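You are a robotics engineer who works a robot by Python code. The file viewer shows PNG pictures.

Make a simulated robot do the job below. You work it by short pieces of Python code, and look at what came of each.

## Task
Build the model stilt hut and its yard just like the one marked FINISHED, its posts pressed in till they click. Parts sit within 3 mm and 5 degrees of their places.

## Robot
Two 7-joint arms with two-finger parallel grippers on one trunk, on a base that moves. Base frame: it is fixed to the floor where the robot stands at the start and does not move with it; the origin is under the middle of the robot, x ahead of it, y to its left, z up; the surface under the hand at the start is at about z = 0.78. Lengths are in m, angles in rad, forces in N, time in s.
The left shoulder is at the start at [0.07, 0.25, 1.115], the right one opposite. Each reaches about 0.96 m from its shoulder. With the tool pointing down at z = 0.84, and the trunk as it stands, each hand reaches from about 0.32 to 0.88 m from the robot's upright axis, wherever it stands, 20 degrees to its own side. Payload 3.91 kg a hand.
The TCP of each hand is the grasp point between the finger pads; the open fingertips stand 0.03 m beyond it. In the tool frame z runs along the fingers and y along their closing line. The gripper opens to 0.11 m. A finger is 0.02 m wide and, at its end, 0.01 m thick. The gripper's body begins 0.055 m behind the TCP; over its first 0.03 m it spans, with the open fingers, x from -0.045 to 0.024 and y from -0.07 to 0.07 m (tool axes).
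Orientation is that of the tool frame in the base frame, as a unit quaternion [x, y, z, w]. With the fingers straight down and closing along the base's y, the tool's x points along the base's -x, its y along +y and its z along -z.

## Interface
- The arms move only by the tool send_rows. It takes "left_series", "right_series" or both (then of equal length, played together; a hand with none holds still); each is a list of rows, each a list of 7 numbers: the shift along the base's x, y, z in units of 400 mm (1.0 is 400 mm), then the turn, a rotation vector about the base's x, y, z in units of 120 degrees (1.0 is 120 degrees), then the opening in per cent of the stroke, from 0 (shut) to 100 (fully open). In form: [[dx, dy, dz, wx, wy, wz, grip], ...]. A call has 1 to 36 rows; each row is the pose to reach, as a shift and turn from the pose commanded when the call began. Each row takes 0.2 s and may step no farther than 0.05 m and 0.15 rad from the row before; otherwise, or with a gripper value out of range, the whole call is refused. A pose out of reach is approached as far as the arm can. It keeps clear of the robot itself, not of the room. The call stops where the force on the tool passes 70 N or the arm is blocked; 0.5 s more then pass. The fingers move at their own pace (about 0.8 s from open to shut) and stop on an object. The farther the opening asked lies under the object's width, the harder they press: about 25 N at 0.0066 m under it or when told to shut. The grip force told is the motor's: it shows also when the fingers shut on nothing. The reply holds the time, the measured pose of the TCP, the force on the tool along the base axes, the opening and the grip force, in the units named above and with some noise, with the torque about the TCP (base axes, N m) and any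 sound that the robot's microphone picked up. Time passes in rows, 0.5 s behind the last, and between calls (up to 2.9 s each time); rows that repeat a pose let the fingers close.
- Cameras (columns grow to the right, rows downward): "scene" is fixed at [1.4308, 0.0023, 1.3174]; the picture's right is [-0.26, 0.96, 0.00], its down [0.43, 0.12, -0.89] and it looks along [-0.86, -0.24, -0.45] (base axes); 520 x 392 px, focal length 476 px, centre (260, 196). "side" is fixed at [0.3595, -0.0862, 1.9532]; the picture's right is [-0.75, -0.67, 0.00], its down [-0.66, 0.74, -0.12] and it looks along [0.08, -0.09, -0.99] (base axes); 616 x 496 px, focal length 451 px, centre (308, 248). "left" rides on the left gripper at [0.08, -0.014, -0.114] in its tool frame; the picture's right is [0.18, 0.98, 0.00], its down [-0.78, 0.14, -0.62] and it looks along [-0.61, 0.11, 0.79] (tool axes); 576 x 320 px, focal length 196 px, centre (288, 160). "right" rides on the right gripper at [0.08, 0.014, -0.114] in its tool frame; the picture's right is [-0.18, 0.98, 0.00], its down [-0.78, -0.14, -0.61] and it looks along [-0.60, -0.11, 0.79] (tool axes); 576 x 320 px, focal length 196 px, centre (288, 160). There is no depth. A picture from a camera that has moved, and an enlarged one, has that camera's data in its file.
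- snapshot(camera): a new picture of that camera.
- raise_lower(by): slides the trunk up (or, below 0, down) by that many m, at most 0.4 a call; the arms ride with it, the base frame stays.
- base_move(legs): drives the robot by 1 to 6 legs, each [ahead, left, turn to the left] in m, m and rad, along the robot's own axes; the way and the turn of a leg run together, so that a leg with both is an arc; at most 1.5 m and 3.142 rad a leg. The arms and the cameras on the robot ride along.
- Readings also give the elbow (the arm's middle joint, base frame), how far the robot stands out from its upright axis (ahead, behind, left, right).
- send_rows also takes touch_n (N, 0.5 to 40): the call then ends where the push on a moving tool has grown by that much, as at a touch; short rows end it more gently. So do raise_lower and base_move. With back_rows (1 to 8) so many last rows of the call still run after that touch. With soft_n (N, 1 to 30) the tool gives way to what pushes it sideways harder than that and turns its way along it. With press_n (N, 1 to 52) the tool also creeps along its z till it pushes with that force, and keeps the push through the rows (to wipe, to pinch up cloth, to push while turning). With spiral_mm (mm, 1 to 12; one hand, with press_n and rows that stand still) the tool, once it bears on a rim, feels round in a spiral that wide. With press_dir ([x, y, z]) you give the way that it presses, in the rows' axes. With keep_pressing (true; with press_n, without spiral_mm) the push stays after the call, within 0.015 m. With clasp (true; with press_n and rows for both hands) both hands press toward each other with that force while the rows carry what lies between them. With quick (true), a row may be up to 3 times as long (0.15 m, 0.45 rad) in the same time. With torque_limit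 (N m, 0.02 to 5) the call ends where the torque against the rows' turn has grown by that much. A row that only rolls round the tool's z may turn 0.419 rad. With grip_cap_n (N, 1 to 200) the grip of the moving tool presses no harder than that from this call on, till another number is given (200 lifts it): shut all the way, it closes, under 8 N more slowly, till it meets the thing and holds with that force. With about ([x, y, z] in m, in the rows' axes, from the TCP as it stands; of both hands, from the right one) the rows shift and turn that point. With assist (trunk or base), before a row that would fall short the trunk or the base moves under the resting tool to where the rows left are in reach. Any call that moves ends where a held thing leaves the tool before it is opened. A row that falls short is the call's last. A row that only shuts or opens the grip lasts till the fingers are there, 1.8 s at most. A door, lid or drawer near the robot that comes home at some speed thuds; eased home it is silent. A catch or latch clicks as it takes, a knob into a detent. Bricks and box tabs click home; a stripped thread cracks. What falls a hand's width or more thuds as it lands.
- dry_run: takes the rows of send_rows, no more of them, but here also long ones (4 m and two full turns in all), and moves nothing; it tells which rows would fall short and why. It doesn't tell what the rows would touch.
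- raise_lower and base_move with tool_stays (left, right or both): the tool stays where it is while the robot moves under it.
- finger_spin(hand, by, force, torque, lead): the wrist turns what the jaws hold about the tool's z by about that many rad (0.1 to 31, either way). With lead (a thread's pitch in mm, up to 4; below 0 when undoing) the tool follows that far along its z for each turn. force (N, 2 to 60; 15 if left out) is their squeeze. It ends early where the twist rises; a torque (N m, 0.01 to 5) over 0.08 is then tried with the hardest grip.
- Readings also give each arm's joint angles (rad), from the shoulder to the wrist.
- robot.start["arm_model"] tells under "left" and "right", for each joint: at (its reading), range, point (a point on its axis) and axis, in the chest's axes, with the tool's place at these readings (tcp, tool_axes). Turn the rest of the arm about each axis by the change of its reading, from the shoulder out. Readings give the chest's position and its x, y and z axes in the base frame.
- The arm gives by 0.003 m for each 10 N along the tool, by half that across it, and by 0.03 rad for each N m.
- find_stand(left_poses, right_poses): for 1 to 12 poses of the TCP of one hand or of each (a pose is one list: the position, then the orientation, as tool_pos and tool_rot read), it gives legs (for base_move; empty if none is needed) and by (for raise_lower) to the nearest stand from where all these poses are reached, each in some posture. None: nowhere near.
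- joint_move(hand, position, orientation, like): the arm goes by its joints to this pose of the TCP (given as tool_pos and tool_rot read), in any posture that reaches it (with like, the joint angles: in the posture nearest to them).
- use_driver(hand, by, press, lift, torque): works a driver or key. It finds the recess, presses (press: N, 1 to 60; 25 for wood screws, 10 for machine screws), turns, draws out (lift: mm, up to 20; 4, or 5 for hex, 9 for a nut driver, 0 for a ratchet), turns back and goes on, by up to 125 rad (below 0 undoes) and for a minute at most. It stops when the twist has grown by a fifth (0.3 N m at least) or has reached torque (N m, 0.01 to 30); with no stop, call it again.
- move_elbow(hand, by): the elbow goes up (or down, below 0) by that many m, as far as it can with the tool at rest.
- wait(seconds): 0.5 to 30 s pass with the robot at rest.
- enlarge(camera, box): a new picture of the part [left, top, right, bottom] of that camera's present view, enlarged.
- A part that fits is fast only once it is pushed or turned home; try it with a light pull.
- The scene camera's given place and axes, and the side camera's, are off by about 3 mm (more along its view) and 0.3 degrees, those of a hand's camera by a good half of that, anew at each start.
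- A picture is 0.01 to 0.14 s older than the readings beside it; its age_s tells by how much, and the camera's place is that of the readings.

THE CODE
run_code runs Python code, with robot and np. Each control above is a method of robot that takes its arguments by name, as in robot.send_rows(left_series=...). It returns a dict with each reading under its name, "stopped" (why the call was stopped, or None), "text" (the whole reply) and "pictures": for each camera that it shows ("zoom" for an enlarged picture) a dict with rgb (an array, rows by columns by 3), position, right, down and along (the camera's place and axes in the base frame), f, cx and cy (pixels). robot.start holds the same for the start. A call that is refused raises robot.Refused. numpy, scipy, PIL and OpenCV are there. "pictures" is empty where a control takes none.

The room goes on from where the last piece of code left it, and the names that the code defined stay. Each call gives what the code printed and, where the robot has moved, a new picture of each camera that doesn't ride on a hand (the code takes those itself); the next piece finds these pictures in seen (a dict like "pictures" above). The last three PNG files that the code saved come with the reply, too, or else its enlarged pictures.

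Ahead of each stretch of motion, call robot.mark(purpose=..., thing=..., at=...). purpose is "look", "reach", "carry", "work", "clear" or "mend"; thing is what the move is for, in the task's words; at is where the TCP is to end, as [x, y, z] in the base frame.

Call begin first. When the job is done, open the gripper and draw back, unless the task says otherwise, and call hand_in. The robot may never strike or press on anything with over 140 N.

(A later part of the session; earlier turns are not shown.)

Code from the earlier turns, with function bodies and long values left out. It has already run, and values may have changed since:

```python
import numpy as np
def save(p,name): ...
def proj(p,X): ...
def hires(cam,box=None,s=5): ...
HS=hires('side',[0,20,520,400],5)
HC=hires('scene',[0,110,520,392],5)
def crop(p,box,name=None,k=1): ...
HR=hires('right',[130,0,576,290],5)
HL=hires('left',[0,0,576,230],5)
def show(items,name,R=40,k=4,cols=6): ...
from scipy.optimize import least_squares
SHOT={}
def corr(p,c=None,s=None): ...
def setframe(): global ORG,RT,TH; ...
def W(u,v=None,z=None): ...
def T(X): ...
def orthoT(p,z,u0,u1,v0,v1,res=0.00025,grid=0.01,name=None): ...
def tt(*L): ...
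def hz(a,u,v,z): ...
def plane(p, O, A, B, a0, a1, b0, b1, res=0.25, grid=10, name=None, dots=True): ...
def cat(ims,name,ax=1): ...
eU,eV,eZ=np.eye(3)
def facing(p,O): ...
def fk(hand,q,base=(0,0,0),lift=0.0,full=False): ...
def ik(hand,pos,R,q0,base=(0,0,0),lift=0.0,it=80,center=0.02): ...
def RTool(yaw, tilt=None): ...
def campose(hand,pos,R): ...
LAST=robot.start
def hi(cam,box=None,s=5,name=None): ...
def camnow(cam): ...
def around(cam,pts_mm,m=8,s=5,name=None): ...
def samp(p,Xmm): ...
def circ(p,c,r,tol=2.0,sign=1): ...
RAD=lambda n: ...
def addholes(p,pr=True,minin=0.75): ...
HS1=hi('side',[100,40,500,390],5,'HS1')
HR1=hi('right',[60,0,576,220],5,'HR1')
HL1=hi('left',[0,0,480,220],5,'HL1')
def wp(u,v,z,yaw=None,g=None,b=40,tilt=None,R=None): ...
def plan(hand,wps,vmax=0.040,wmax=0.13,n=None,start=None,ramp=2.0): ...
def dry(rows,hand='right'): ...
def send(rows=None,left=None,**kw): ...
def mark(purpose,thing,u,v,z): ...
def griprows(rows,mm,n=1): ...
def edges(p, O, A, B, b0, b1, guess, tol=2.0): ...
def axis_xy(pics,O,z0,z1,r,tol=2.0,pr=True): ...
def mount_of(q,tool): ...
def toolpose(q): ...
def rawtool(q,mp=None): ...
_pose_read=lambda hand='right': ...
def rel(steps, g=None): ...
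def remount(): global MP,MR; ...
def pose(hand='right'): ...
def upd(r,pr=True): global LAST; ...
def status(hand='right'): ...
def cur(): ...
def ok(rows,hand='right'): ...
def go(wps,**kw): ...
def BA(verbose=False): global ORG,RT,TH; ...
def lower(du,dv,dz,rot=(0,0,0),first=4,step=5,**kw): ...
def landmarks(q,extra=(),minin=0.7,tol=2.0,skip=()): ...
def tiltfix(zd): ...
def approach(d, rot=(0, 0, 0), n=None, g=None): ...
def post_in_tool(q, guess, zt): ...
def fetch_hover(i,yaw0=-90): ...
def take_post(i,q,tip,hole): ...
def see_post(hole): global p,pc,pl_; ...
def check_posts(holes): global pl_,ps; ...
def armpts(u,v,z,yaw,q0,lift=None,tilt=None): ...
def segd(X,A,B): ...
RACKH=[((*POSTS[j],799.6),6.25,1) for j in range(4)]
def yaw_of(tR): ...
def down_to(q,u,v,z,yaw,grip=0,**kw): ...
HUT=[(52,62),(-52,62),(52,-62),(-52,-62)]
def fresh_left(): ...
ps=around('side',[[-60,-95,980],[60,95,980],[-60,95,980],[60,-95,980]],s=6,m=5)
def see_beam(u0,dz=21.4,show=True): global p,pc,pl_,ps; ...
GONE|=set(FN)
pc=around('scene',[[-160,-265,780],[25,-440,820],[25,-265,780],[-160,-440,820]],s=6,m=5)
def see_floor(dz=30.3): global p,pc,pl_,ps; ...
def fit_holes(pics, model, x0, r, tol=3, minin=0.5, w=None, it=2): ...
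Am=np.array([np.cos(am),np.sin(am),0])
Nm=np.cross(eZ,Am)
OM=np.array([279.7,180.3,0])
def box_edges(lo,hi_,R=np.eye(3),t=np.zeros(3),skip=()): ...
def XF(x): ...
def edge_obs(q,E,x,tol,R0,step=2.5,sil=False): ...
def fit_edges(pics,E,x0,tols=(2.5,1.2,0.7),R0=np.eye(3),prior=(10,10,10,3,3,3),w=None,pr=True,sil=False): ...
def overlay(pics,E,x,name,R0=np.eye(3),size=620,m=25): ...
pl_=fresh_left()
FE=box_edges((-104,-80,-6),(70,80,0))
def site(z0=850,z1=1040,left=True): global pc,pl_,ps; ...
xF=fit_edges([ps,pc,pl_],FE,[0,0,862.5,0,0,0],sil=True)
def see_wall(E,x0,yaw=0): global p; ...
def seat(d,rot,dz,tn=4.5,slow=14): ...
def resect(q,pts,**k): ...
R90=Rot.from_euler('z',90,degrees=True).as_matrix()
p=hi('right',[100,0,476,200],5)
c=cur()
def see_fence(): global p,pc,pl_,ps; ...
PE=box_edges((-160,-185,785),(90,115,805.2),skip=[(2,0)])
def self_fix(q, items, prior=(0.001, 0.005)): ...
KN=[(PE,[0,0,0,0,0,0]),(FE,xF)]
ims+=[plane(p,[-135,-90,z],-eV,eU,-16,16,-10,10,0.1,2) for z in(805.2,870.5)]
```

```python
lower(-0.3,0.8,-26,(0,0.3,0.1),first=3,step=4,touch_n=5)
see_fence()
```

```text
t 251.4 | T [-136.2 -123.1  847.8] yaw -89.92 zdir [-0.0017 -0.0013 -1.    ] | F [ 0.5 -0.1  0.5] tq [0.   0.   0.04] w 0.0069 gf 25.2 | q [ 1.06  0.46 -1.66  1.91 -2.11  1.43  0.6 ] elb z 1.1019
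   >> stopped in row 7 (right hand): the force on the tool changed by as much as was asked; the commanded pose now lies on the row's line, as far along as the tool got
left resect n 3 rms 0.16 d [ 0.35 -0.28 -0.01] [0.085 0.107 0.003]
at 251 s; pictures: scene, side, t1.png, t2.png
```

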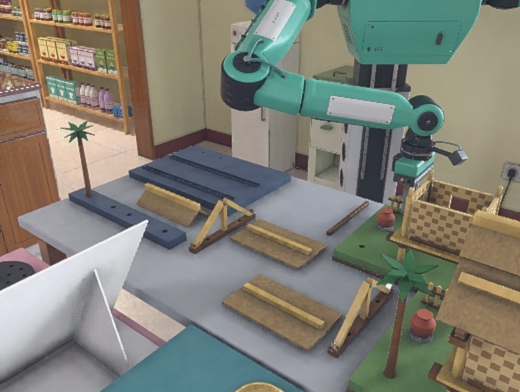

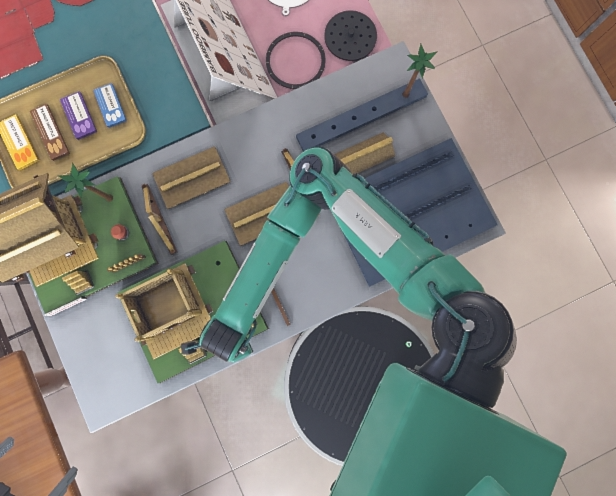

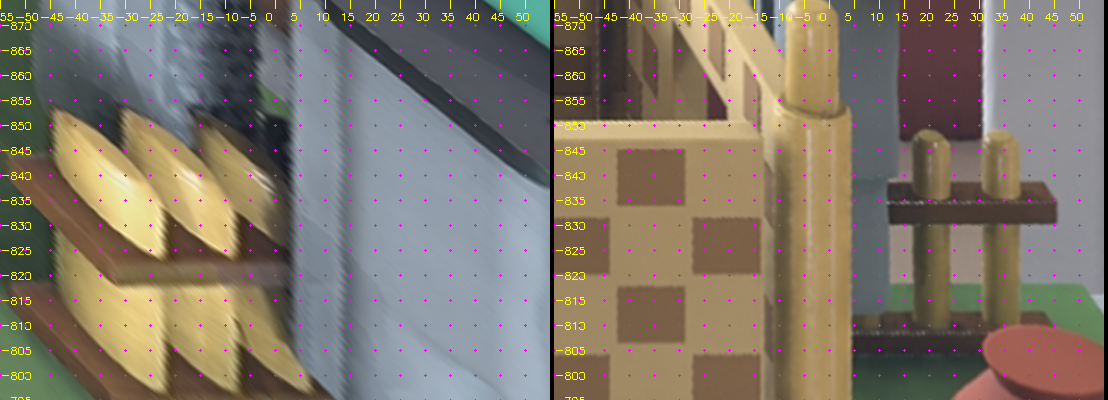

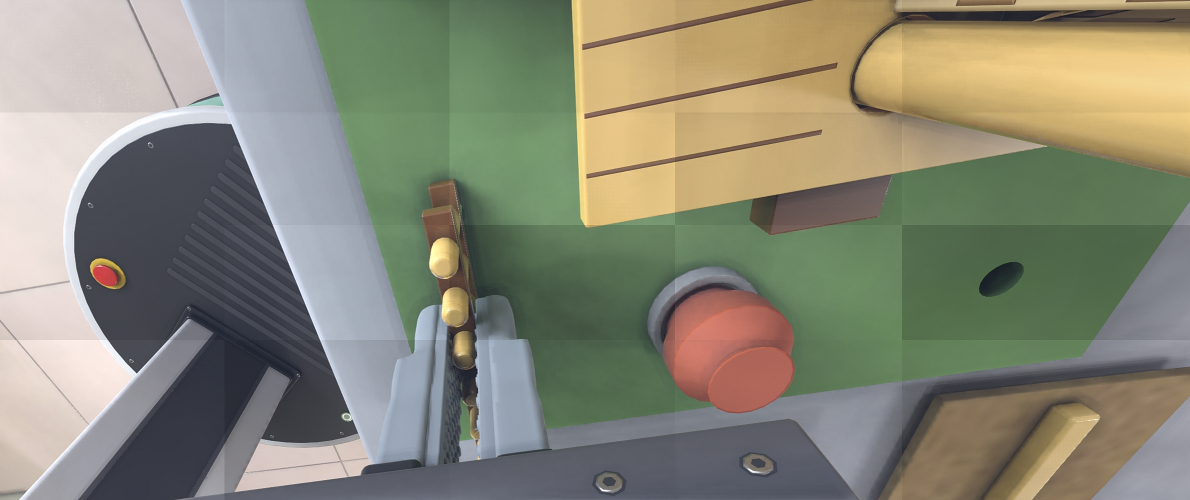

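```python
def truss_edges():
    E=box_edges((-100,-9,0),(100,9,10))+box_edges((-5.5,-5,11),(5.5,5,71),skip=[(2,0),(2,1)])
    for s in(1,-1):
        a=np.radians(40);d=np.array([-s*np.cos(a),0,np.sin(a)]);n=np.array([s*np.sin(a),0,np.cos(a)]);R=np.stack([d,np.cross(n,d),n],1)
        E+=box_edges((20,-5,-9),(106,5,0),R,np.array([s*95.3,0,10]),skip=[(0,0),(0,1)])
    return E
TE=truss_edges()
xT2=fit_edges([HS1,HC,HR,HL1],TE,[220.5,-53.3,779.8,0,0,-1.1],prior=(3,3,1,.2,.2,1),sil=True);overlay([HS1,HC,HR],TE,xT2,'t1',size=420)
xT1=fit_edges([HS,HC,HR1,HL],TE,[144,-427.2,779.8,0,0,-1.05],prior=(3,3,1,.2,.2,1),sil=True)
c=cur();mark('clear','fence',c[0],c[1],900)
send(rel([(0,0,0)],32))
mark('reach','roof truss',*xT2[:2],852)
go([wp(c[0],c[1],915,-90,b=20),wp(-120,-190,985,-85,b=60),wp(120,-150,1010,-30,b=90),wp(*xT2[:2],960,-1.1,b=40),wp(*xT2[:2],900,-1.1)])
p=hi('right',[60,0,520,200],5);self_fix(p,KN)
x=fit_edges([p],TE,xT2,prior=(2,2,.5,.1,.1,.5),sil=True);save(crop(p,[0,0,2300,1000],None,0.5),'t2.png')
```

```text
fit [220.29 -53.82 780.55  -0.07   0.08  -1.55] ['side 272/307', 'scene 239/305', 'right 214/289', 'left 21/36']
fit [ 143.72 -426.8   780.49    0.11    0.11   -1.14] ['side 250/296', 'scene 281/334', 'right 182/295', 'left 202/237']
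t 251.9 | T [-137.  -122.4  848.7] yaw -89.93 zdir [-0.0018 -0.0034 -1.    ] | F [-0.2 -1.1  0. ] tq [-0.01  0.01  0.02] w 0.0318 gf 0.0 | q [ 1.06  0.46 -1.66  1.9  -2.11  1.43  0.6 ] elb z 1.1014
t 256.8 | T [221.1 -53.9 898.7] yaw -1.26 zdir [-0.0055  0.0024 -1.    ] | F [-0.6  0.2  0.9] tq [ 0.    0.   -0.02] w 0.0318 gf 0.0 | q [ 1.29  0.38 -1.54  0.9  -1.72  1.35 -1.92] elb z 1.1775
right fix: holes 0 edge pts 0 inl 6 [0. 0. 0.] [0. 0. 0.] [221.09 -53.88 898.67]
fit [219.84 -53.01 780.54   0.14   0.2   -1.64] ['right 188/198']
at 257 s; pictures: scene, side, t1.png, t2.png
```

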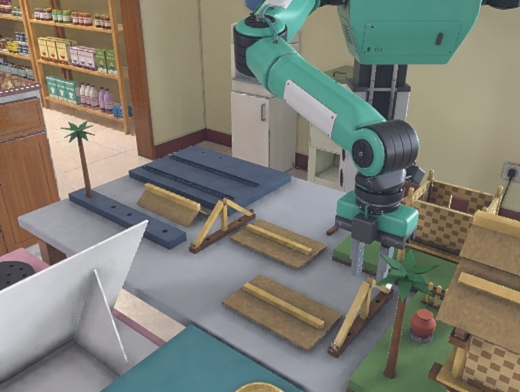

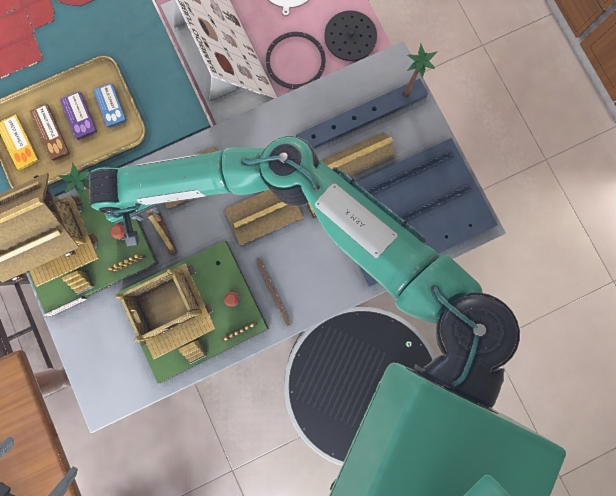

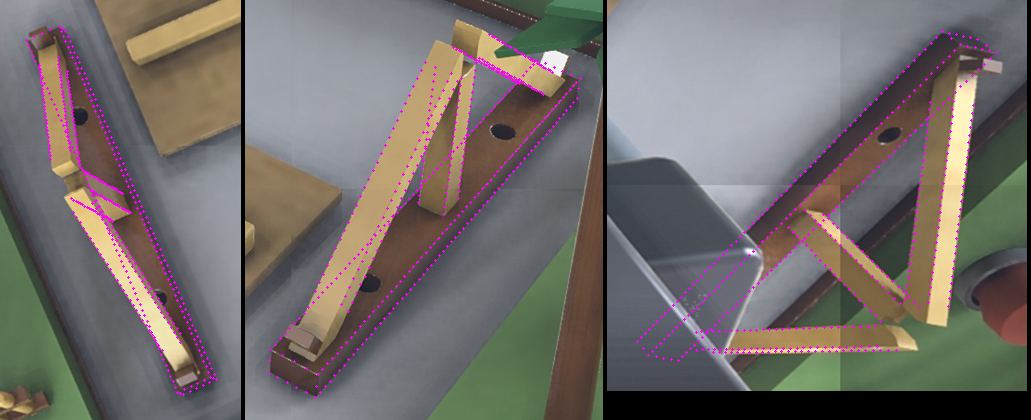

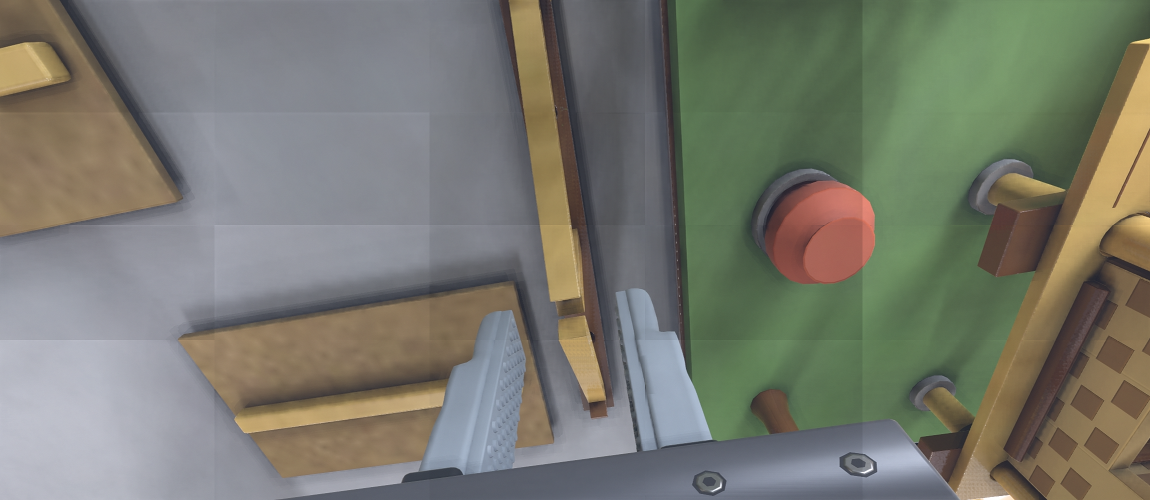

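```python
GONE|={'T2_f','T2_b'}
down_to(p,x[0]+0.1,x[1]-0.1,852,-1.6)
assert 0.007<LAST['right_width']<0.012
c=cur();mark('carry','roof truss',0,62,1017);zg=c[2]-780
go([wp(c[0],c[1],1085,-1.5,b=45),wp(0,62,1075,0,b=18),wp(0,62,1043,0)],ramp=3)
def see_truss(v0,zb=None):
    global p
    site(930,1070);self_fix(pl_,KN);p=hi('right',[60,0,520,200],5);self_fix(p,KN);c=toolpose(p)[0]
    x=fit_edges([ps,pc,pl_,p],TE,[c[0],c[1],c[2]-zg if zb is None else zb,0,0,0],(3.5,1.5,0.8),prior=(4,4,3,1,1,1),w=[1,1,1,0.6],sil=True)
    R,t=XF(x);print('holes',[(R@np.array([s*52,0,0])+t).round(2) for s in(1,-1)])
    for q in(pl_,pc,ps):
        for s in(1,-1):
            f=circ(q,R@np.array([s*52,0,10])+t,4.75,1.5,0)
            if f is not None and f[2]>0.5: print(q['cam'],s,f[0].round(2),round(f[1],2),round(f[2],2))
    overlay([ps,pc,pl_,p],TE,x,'t1',size=450);return x
x=see_truss(62)
```

```text
t 258.8 | T [220.1 -54.6 853.5] yaw -1.39 zdir [ 0.0025 -0.007  -1.    ] | F [ 0.2 -0.   0.4] tq [-0.02  0.    0.04] w 0.0095 gf 24.7 | q [ 1.24  0.34 -1.56  0.81 -1.74  1.28 -1.96] elb z 1.1569
t 263.2 | T [   1.7   61.3 1042.4] yaw -0.35 zdir [-0.0009  0.0063 -1.    ] | F [-0.7  0.1  0.8] tq [0.   0.02 0.01] w 0.0095 gf 25.1 | q [ 1.46  0.2  -1.52  1.29 -1.69  1.56 -1.38] elb z 1.2386
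left resect n 2 rms 0.03 d [ 0.09 -0.06  0.04] [0.084 0.118 0.039] 
left fix: holes 3 edge pts 231 inl 201 [0.3  0.12 0.16] [0.1 0.1 0. ] 
right fix: holes 2 edge pts 207 inl 192 [ 0.34 -0.81  0.18] [-0.02  0.02 -0.02] [   1.28   61.81 1041.83]
fit [  1.26  62.71 969.48   0.47   0.28  -0.64] ['side 143/180', 'scene 187/246', 'left 282/318', 'right 111/159']
holes [array([ 53.26,  62.12, 969.22]), array([-50.73,  63.29, 969.74])]
left 1 [ 52.88  62.35 979.22] 4.81 0.85
left -1 [-51.27  63.52 979.74] 4.74 0.82
scene -1 [-50.18  63.49 979.74] 4.45 0.56
side -1 [-50.61  62.66 979.74] 4.54 0.6
at 263 s; pictures: scene, side, t1.png
```

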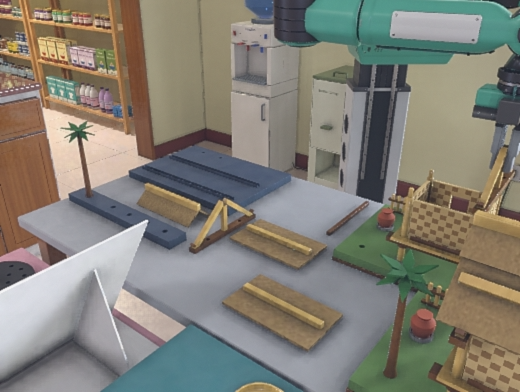

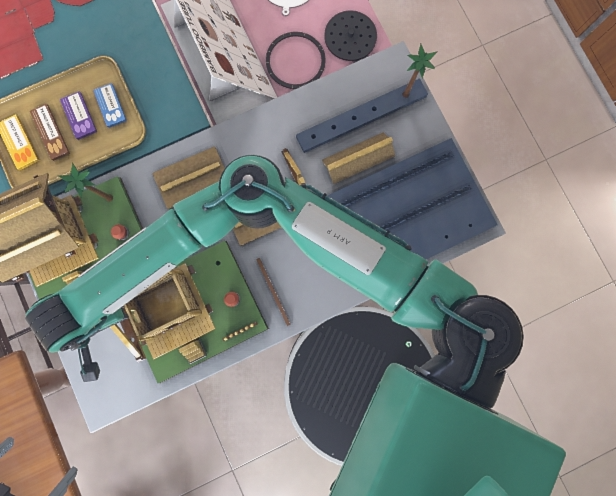

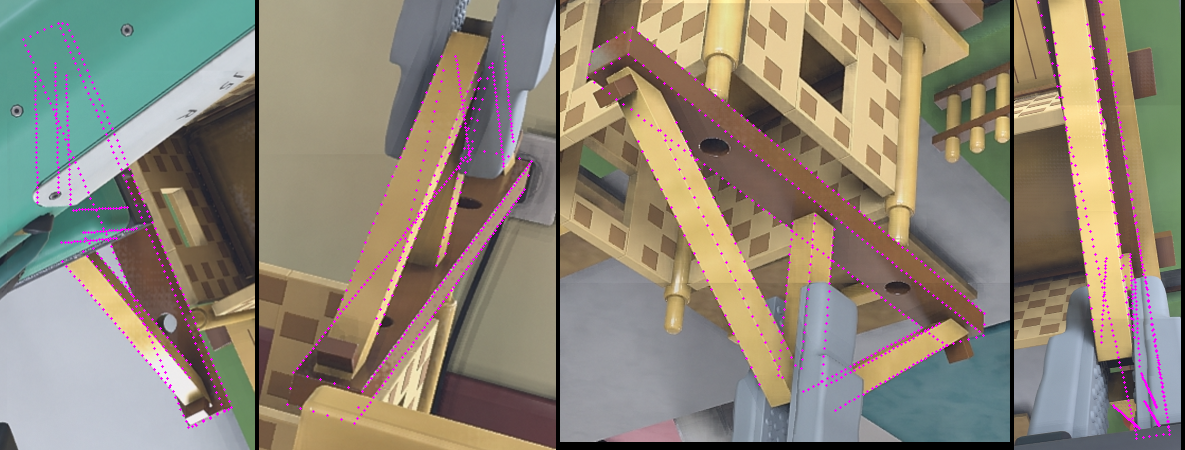

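```python
lower(-1.1,-0.3,-26.5,(-0.25,-0.1,0.6),first=3,step=3.5,touch_n=5)
x=see_truss(62)
```

```text
t 265.1 | T [  -1.1   61.7 1016.5] yaw 0.40 zdir [ 0.0039 -0.0003 -1.    ] | F [-1.  0.  2.] tq [ 0.05  0.04 -0.02] w 0.0095 gf 24.8 | q [ 1.43  0.19 -1.54  1.28 -1.71  1.53 -1.39] elb z 1.2284
left resect n 2 rms 0.02 d [ 0.08 -0.07 -0.01] [0.088 0.115 0.032] 
left fix: holes 5 edge pts 232 inl 198 [ 0.35 -0.03  0.2 ] [ 0.09  0.1  -0.01] 
right fix: holes 3 edge pts 205 inl 178 [ 0.42  1.64 -0.27] [ 0.1   0.   -0.06] [  -0.09   62.01 1017.63]
fit [  0.09  62.27 945.36   0.07   0.11   0.13] ['side 139/177', 'scene 139/218', 'left 260/316', 'right 124/162']
holes [array([ 52.09,  62.39, 945.26]), array([-51.91,  62.15, 945.46])]
left 1 [ 52.46  61.48 955.26] 4.49 0.57
left -1 [-51.91  61.8  955.46] 4.43 0.51
side -1 [-51.08  62.83 955.46] 4.06 0.58
at 265 s; pictures: scene, side, t1.png
```

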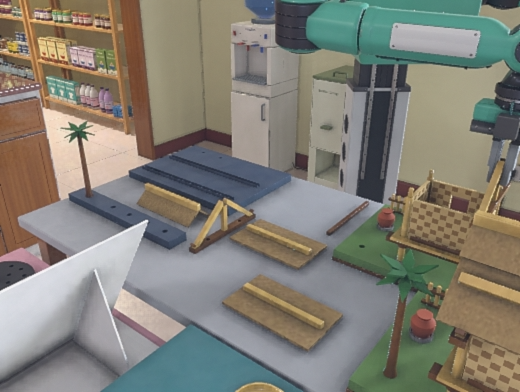

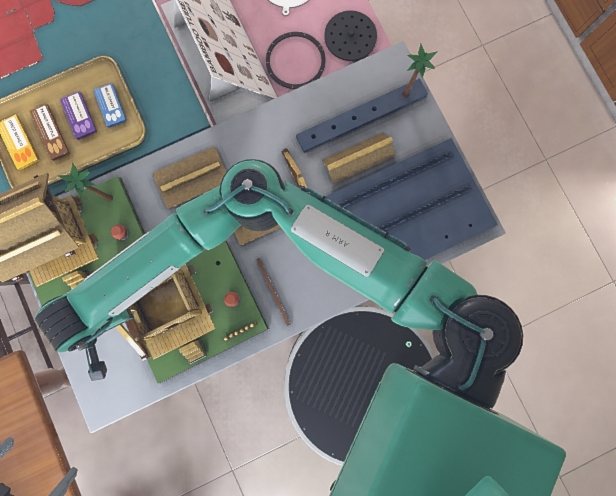

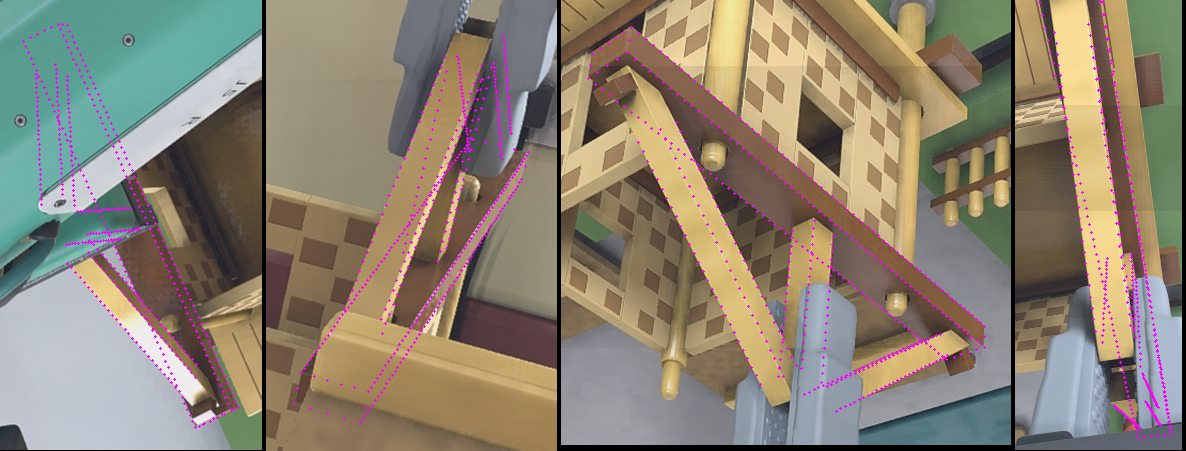

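```python
c=cur();mark('clear','roof truss',c[0],c[1],1080)
send(rel([(0,0,0)],32))
mark('reach','roof truss',*xT1[:2],852)
go([wp(c[0],c[1],1100,0,b=22),wp(60,-150,1085,-0.5,b=90),wp(*xT1[:2],975,-1.1,b=45),wp(*xT1[:2],900,-1.1)])
p=hi('right',[60,0,520,200],5);resect(p,landmarks(p,minin=0.6,tol=3,extra=RACKH))
x=fit_edges([p],TE,xT1,prior=(2,2,.5,.1,.1,.5),sil=True)
site(930,1070);self_fix(pl_,KN);xL=fit_edges([ps,pc,pl_],TE,[0,62,945.3,0,0,0],prior=(2,2,2,1,1,1),sil=True);overlay([ps,pc,pl_],TE,xL,'t1',size=450)
```

```text
t 265.8 | T [  -1.5   62.7 1015. ] yaw 0.44 zdir [ 0.0035 -0.0009 -1.    ] | F [ 0.3  0.3 -0.3] tq [ 0.02  0.01 -0.01] w 0.0318 gf 0.0 | q [ 1.43  0.19 -1.54  1.28 -1.71  1.53 -1.39] elb z 1.2262
t 270.7 | T [ 144.2 -427.4  901.8] yaw -1.07 zdir [-0.0046  0.0014 -1.    ] | F [-0.4  0.  -0.3] tq [ 0.01  0.   -0.03] w 0.0318 gf 0.1 | q [ 1.19  1.34 -1.64  1.89 -1.8   1.18 -1.86] elb z 1.2368
right resect n 3 rms 0.07 d [ 0.1  -0.18 -0.04] [ 0.052 -0.006 -0.134] -> tool [ 144.   -427.25  901.67] yaw -0.97 zdir [-0.0058  0.0001 -1.    ]
fit [ 143.38 -427.15  780.47    0.06    0.3    -1.16] ['right 181/197']
left resect n 3 rms 0.18 d [ 0.52 -0.38  0.71] [ 0.07   0.038 -0.016] 
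left fix: holes 3 edge pts 229 inl 198 [ 0.51 -0.2   0.93] [ 0.07  0.03 -0.02] 
fit [ -0.13  62.31 945.35   0.1    0.01   0.19] ['side 280/316', 'scene 188/239', 'left 291/329']
at 271 s; pictures: scene, side, t1.png
```

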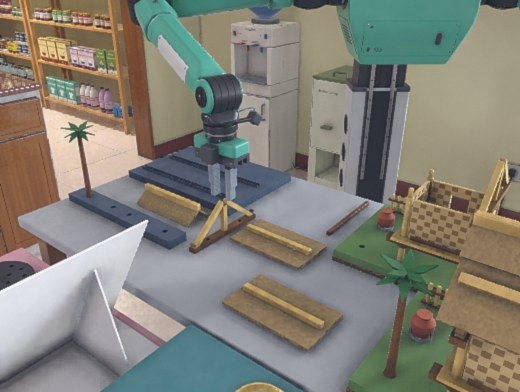

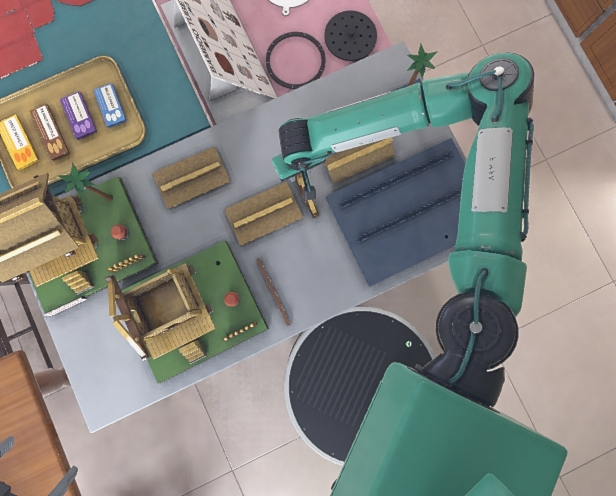

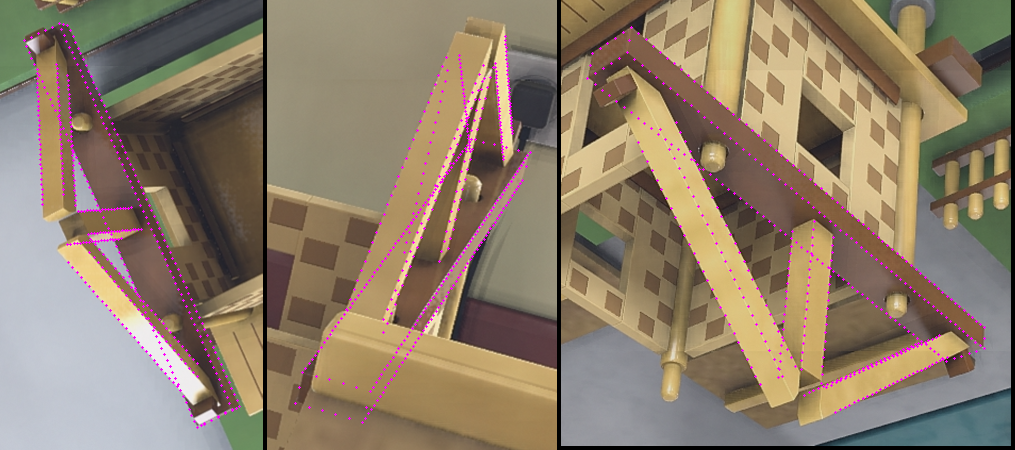

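```python
GONE|={'T1_f','T1_b'}
down_to(p,143.7,-427.1,852,-1.15)
assert 0.007<LAST['right_width']<0.012
c=cur();mark('carry','roof truss',0,-62,1017);zg=c[2]-780
go([wp(c[0],c[1],960,-1.1,b=60),wp(45,-200,1075,-0.4,b=70),wp(0,-62,1075,0,b=18),wp(0,-62,1043,0)],ramp=3)
x=see_truss(-62)
```

```text
t 272.5 | T [ 143.8 -427.2  849.7] yaw -1.60 zdir [-0.0003  0.0025 -1.    ] | F [-0.3 -0.9  0.1] tq [-0.02 -0.04  0.01] w 0.0095 gf 25.6 | q [ 1.11  1.29 -1.67  1.82 -1.85  1.08 -1.84] elb z 1.2215
t 277.0 | T [   2.7  -63.2 1044.7] yaw 0.42 zdir [ 0.0059  0.0007 -1.    ] | F [-0.2  0.  -0.7] tq [-0.02  0.    0.  ] w 0.0095 gf 25.2 | q [ 1.46  0.5  -1.52  1.72 -1.68  1.58 -1.26] elb z 1.2386
left resect n 2 rms 0.02 d [-0.04 -0.08  0.01] [ 0.046 -0.012 -0.03 ] 
left fix: holes 4 edge pts 228 inl 197 [ 0.2  -0.07 -0.13] [ 0.02 -0.04 -0.03] 
right fix: holes 2 edge pts 131 inl 83 [0.36 1.04 0.21] [ 0.15 -0.3   0.22] [   3.26  -63.68 1044.96]
fit [  1.51 -63.2  975.15  -0.    -0.26   0.4 ] ['side 120/165', 'scene 226/288', 'left 263/320', 'right 130/181']
holes [array([ 53.51, -62.84, 975.38]), array([-50.49, -63.56, 974.91])]
left 1 [ 53.16 -62.55 985.38] 4.81 0.78
left -1 [-51.11 -63.09 984.91] 4.74 0.81
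scene 1 [ 53.81 -62.49 985.38] 4.54 0.57
scene -1 [-49.98 -63.31 984.91] 4.66 0.76
at 277 s; pictures: scene, side, t1.png
```

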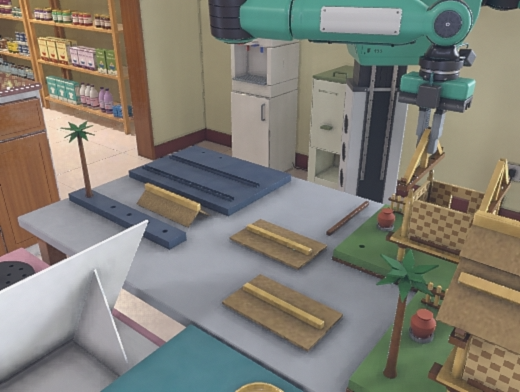

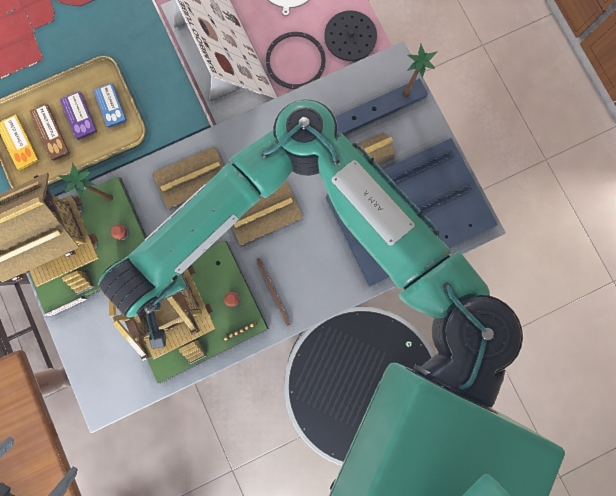

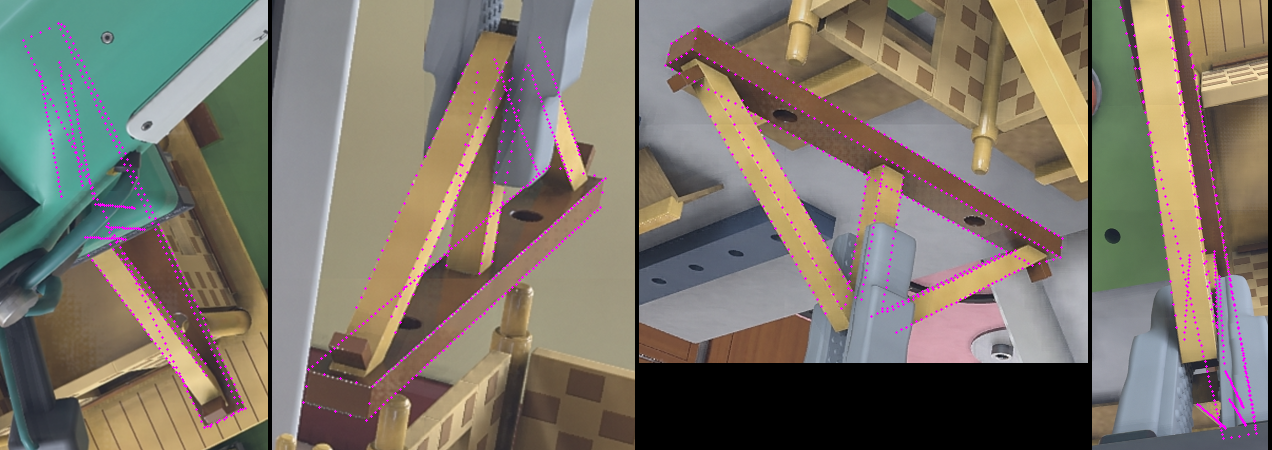

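```python
lower(-1.15,1.0,-32,(0,0.2,-0.4),first=3,step=4,touch_n=5)
x=see_truss(-62)
```

```text
t 279.4 | T [  -0.1  -61.1 1015.1] yaw -0.08 zdir [-0.0022 -0.0066 -1.    ] | F [ 0.3 -0.4  0.7] tq [-0.05 -0.05  0.  ] w 0.0095 gf 25.4 | q [ 1.42  0.49 -1.55  1.7  -1.71  1.54 -1.26] elb z 1.2247
   >> stopped in row 9 (right hand): the force on the tool changed by as much as was asked; the commanded pose now lies on the row's line, as far along as the tool got
left resect n 1 rms 0.00 d [-0.02 -0.06 -0.01] [ 0.041 -0.017 -0.007] 
left fix: holes 2 edge pts 230 inl 202 [ 0.32  0.25 -0.04] [ 0.05 -0.06 -0.05] 
right fix: holes 2 edge pts 136 inl 95 [-0.06  1.07  0.2 ] [ 0.05  0.05 -0.12] [   0.73  -61.24 1015.49]
fit [  0.12 -61.22 945.63  -0.24   0.01   0.01] ['side 116/166', 'scene 211/278', 'left 275/319', 'right 101/153']
holes [array([ 52.12, -61.21, 945.62]), array([-51.88, -61.22, 945.64])]
side -1 [-51.81 -61.58 955.64] 4.45 0.58
at 279 s; pictures: scene, side, t1.png
```

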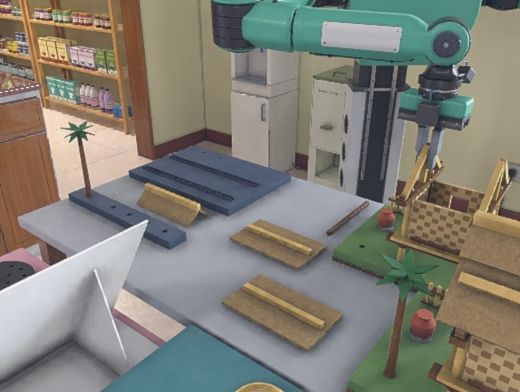

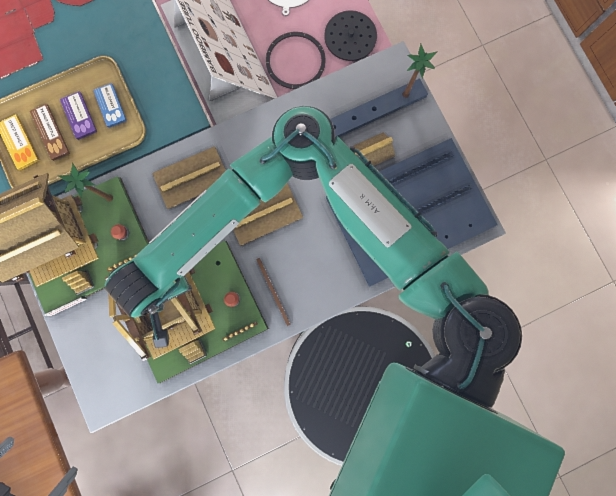

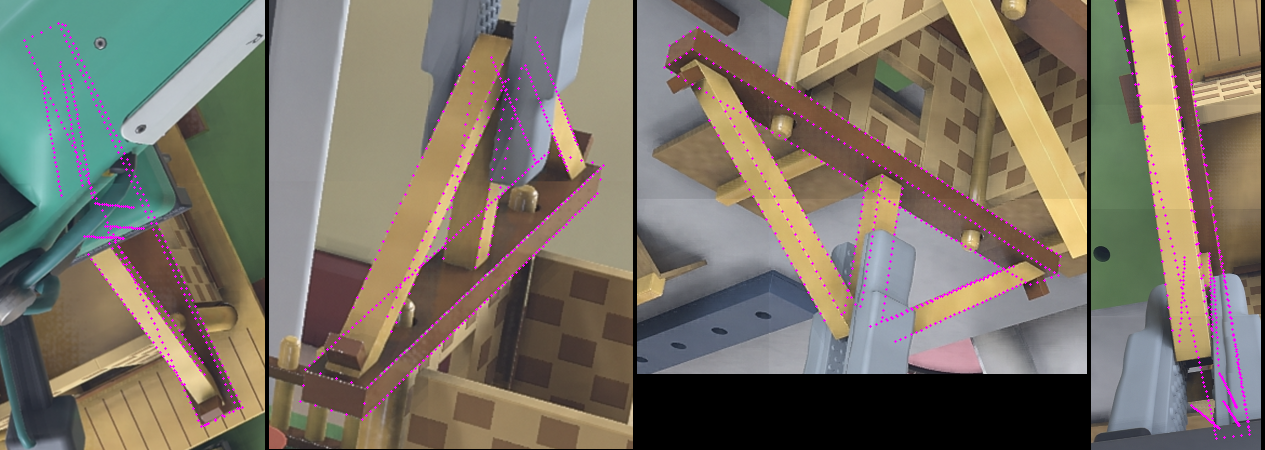

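```python
cat([plane(HS,[-80,-238,789.8],-eU,-eV,-105,105,-10,10,0.17,5),plane(HC,[-80,-233,0],-eU,eZ,-105,105,775,797,0.17,5)],'t1',0)
ims=[plane(HC,[115,-215,0],-eU,eZ,-60,60,772,810,0.12,5),plane(HC,[139,-505,0],-eU,eZ,-50,50,772,835,0.12,5)]
cat(ims,'t2',0)
plane(HR,OM-90*Nm,Am,eZ,-110,110,930,1070,0.2,10,'t3')
```

```text
at 279 s; pictures: t1.png, t2.png, t3.png
```

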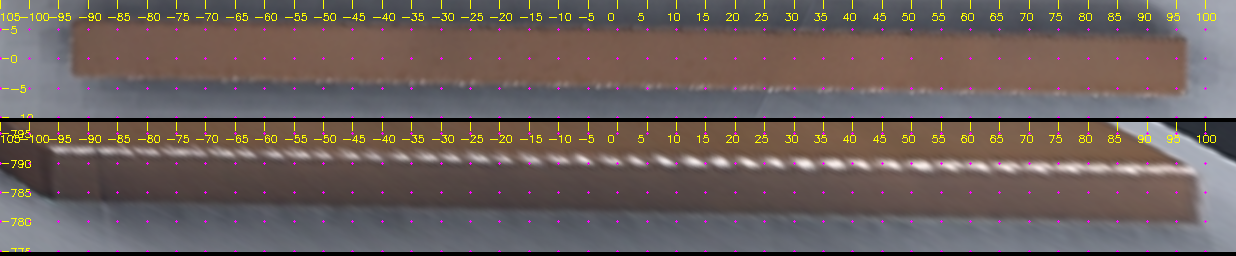

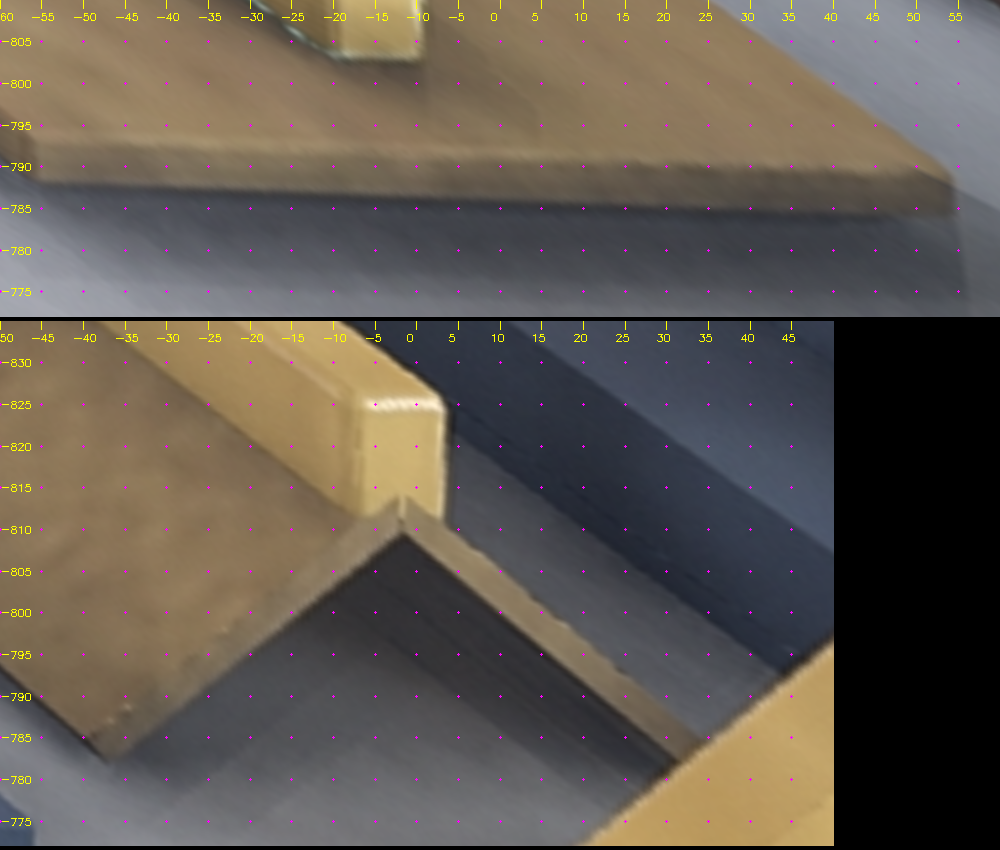

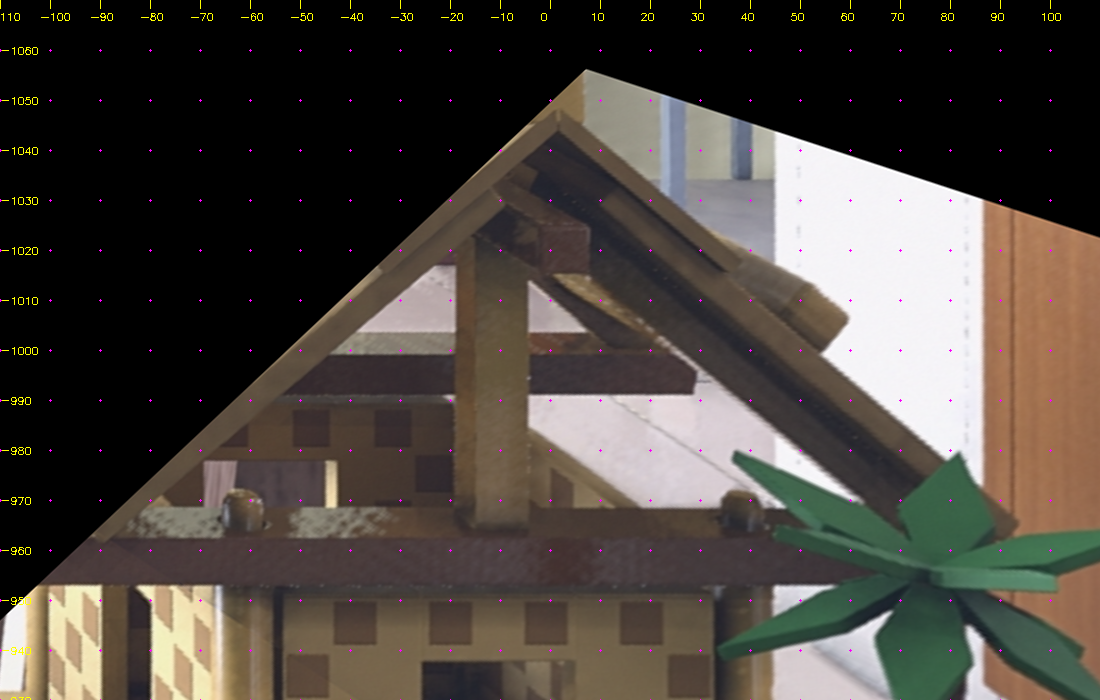

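```python
PO=box_edges((-95,-5,0),(95,5,10))
xP=fit_edges([HS,HC,HR1,HS1],PO,[-82,-238.1,780,0,0,-0.9],prior=(3,3,1,.1,.1,1),sil=True)
c=cur();mark('clear','roof truss',c[0],c[1],1080)
send(rel([(0,0,0)],32))
mark('reach','ridge pole',*xP[:2],812)
go([wp(c[0],c[1],1098,0,b=22),wp(-50,-215,1075,-0.5,b=70),wp(*xP[:2],930,-0.9,b=45),wp(*xP[:2],852,-0.9)])
p=hi('right',[60,0,576,200],5);self_fix(p,KN)
x=fit_edges([p],PO,xP,prior=(1,2,.3,.1,.1,.5),sil=True);save(crop(p,[0,0,2580,1000],None,0.5),'t2.png')
site(930,1070);self_fix(pl_,KN);xR=fit_edges([ps,pc,pl_],TE,[0,-61.5,945.3,0,0,0],prior=(2,2,2,1,1,1),sil=True)
plane(ps,[0,0,1029],-eV,eU,-80,80,-20,20,0.14,5,'t1')
```

```text
fit [ -82.21 -237.58  779.98    3.96   -0.05   -0.93] ['side 78/82', 'scene 84/113', 'right 72/131', 'side 77/82']
t 279.9 | T [   0.1  -61.2 1015.2] yaw -0.08 zdir [-0.0025 -0.0079 -1.    ] | F [0.2 0.1 0.3] tq [-0.01 -0.02 -0.02] w 0.0316 gf 0.1 | q [ 1.42  0.49 -1.55  1.7  -1.71  1.54 -1.26] elb z 1.2247
t 283.7 | T [ -82.8 -237.1  852.5] yaw -1.06 zdir [-0.0007  0.0045 -1.    ] | F [ 0.2 -0.1  0.7] tq [ 0.03  0.01 -0.03] w 0.0316 gf 0.2 | q [ 1.1   0.79 -1.74  2.11 -2.13  1.33 -1.04] elb z 1.143
right fix: holes 0 edge pts 27 inl 32 [-1.2  -0.39  0.26] [-0.1  -0.07  0.05] [ -83.   -238.4   852.21]
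fit [ -82.31 -238.59  777.44    1.83   -0.04   -0.72] ['right 106/115']
left resect n 2 rms 0.06 d [ 0.06 -0.05 -0.16] [ 0.037 -0.032  0.009] 
left fix: holes 3 edge pts 239 inl 200 [0.55 0.27 0.08] [ 0.06 -0.08 -0.05] 
fit [  0.12 -61.34 945.5    0.11   0.01  -0.04] ['side 267/306', 'scene 266/307', 'left 313/341']
at 284 s; pictures: scene, side, t2.png, t1.png
```

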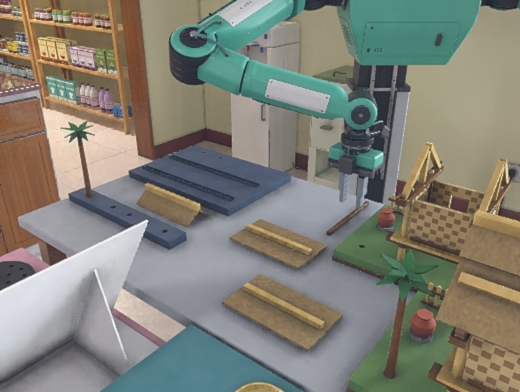

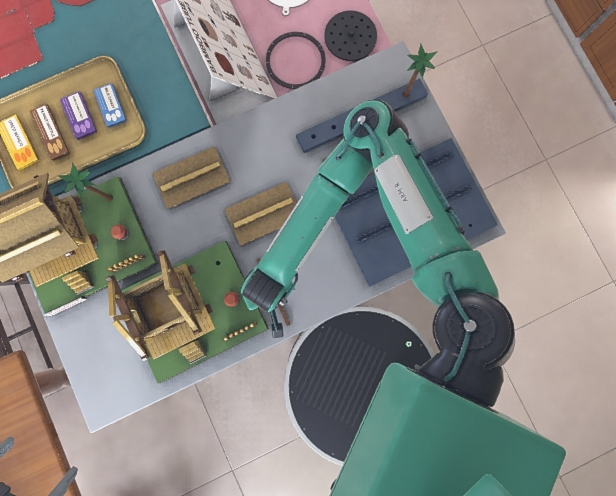

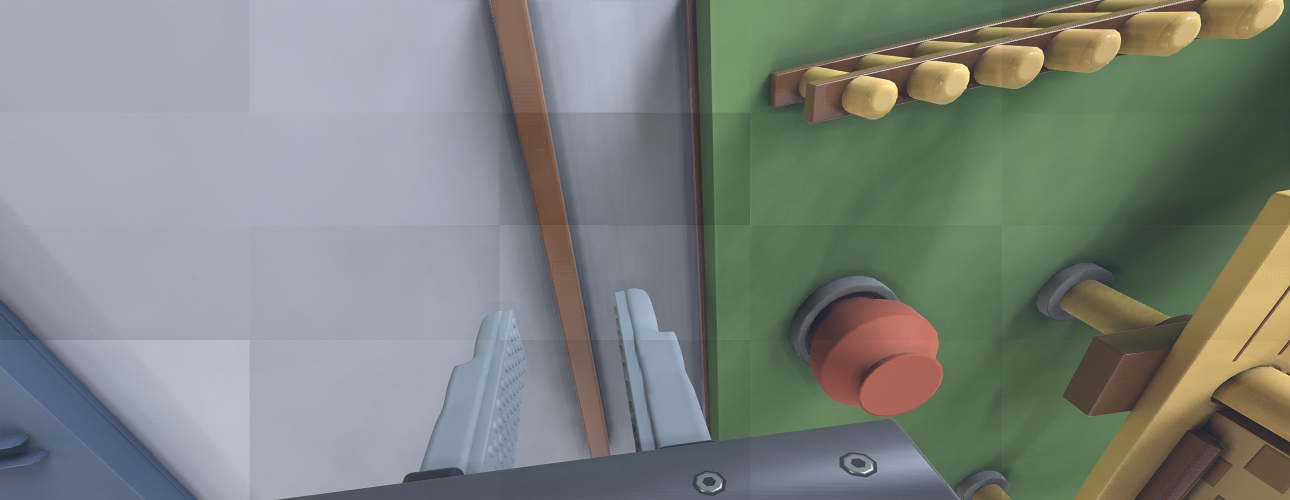

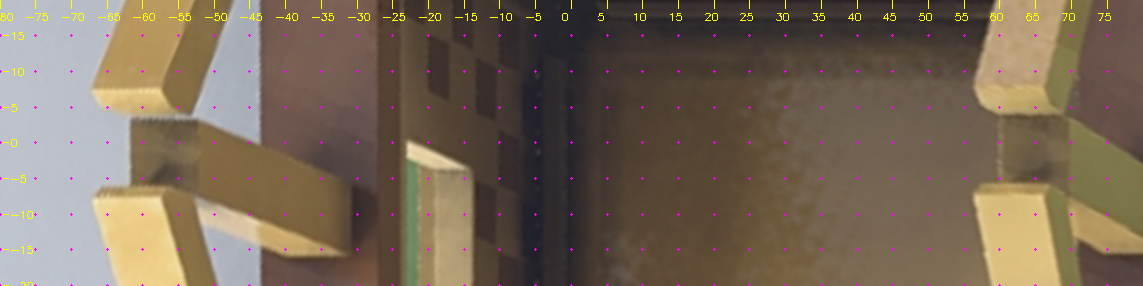

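```python
down_to(p,-82.2,-238.5,812.5,-0.85)
assert 0.007<LAST['right_width']<0.012
c=cur();mark('carry','ridge pole',0,0,1049);zg=c[2]-780
go([wp(c[0],c[1],900,-1,b=40),wp(-30,-215,1088,-55,b=45),wp(0,0,1090,-90,b=16),wp(0,0,1068,-90)],ramp=3)
site(990,1070);self_fix(pl_,KN);p=hi('right',[60,0,520,200],5)
self_fix(p,KN+[(TE,xL),(TE,xR)]);c=toolpose(p)[0]
PO=box_edges((-95,-4.8,0),(95,4.8,9.6))
x=fit_edges([ps,pc,pl_,p],PO,[c[0],c[1],c[2]-zg,0,0,0],(3,1.5,0.8),R90,prior=(4,4,3,1,.3,1),w=[1,1,1,0.8],sil=True)
overlay([ps,pc,pl_,p],PO,x,'t1',R90,size=450)
cat([plane(q,[0,0,x[2]+9.6],-eV,eU,-105,105,-12,12,0.17,5) for q in(ps,pc,pl_,p)],'t2',0)
```

```text
t 285.4 | T [ -81.4 -237.   812.9] yaw -0.44 zdir [ 0.001   0.0024 -1.    ] | F [-0.3  0.1 -0.3] tq [0.   0.02 0.02] w 0.0091 gf 25.7 | q [ 1.04  0.77 -1.77  2.04 -2.19  1.27 -1.06] elb z 1.1246
t 290.3 | T [  -0.8   -2.7 1068.8] yaw -90.26 zdir [-0.0032 -0.0046 -1.    ] | F [-0.  -0.8 -0.7] tq [ 0.03 -0.04 -0.03] w 0.009 gf 24.6 | q [ 1.45  0.35 -1.44  1.53 -1.68  1.66  0.27] elb z 1.2297
left resect n 3 rms 0.11 d [ 0.25 -0.13 -0.16] [ 0.015 -0.03  -0.133] 
left fix: holes 2 edge pts 229 inl 197 [ 0.14  0.13 -0.1 ] [ 0.03 -0.04 -0.04] 
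right fix: holes 0 edge pts 558 inl 442 [ 0.2  -1.63  1.04] [ 0.04 -0.16 -0.16] [  -0.91   -1.95 1066.97]
fit [  -1.08   -2.37 1035.18   -0.31   -0.01   -0.32] ['side 67/119', 'scene 136/144', 'left 117/146', 'right 54/105']
at 290 s; pictures: scene, side, t1.png, t2.png
```

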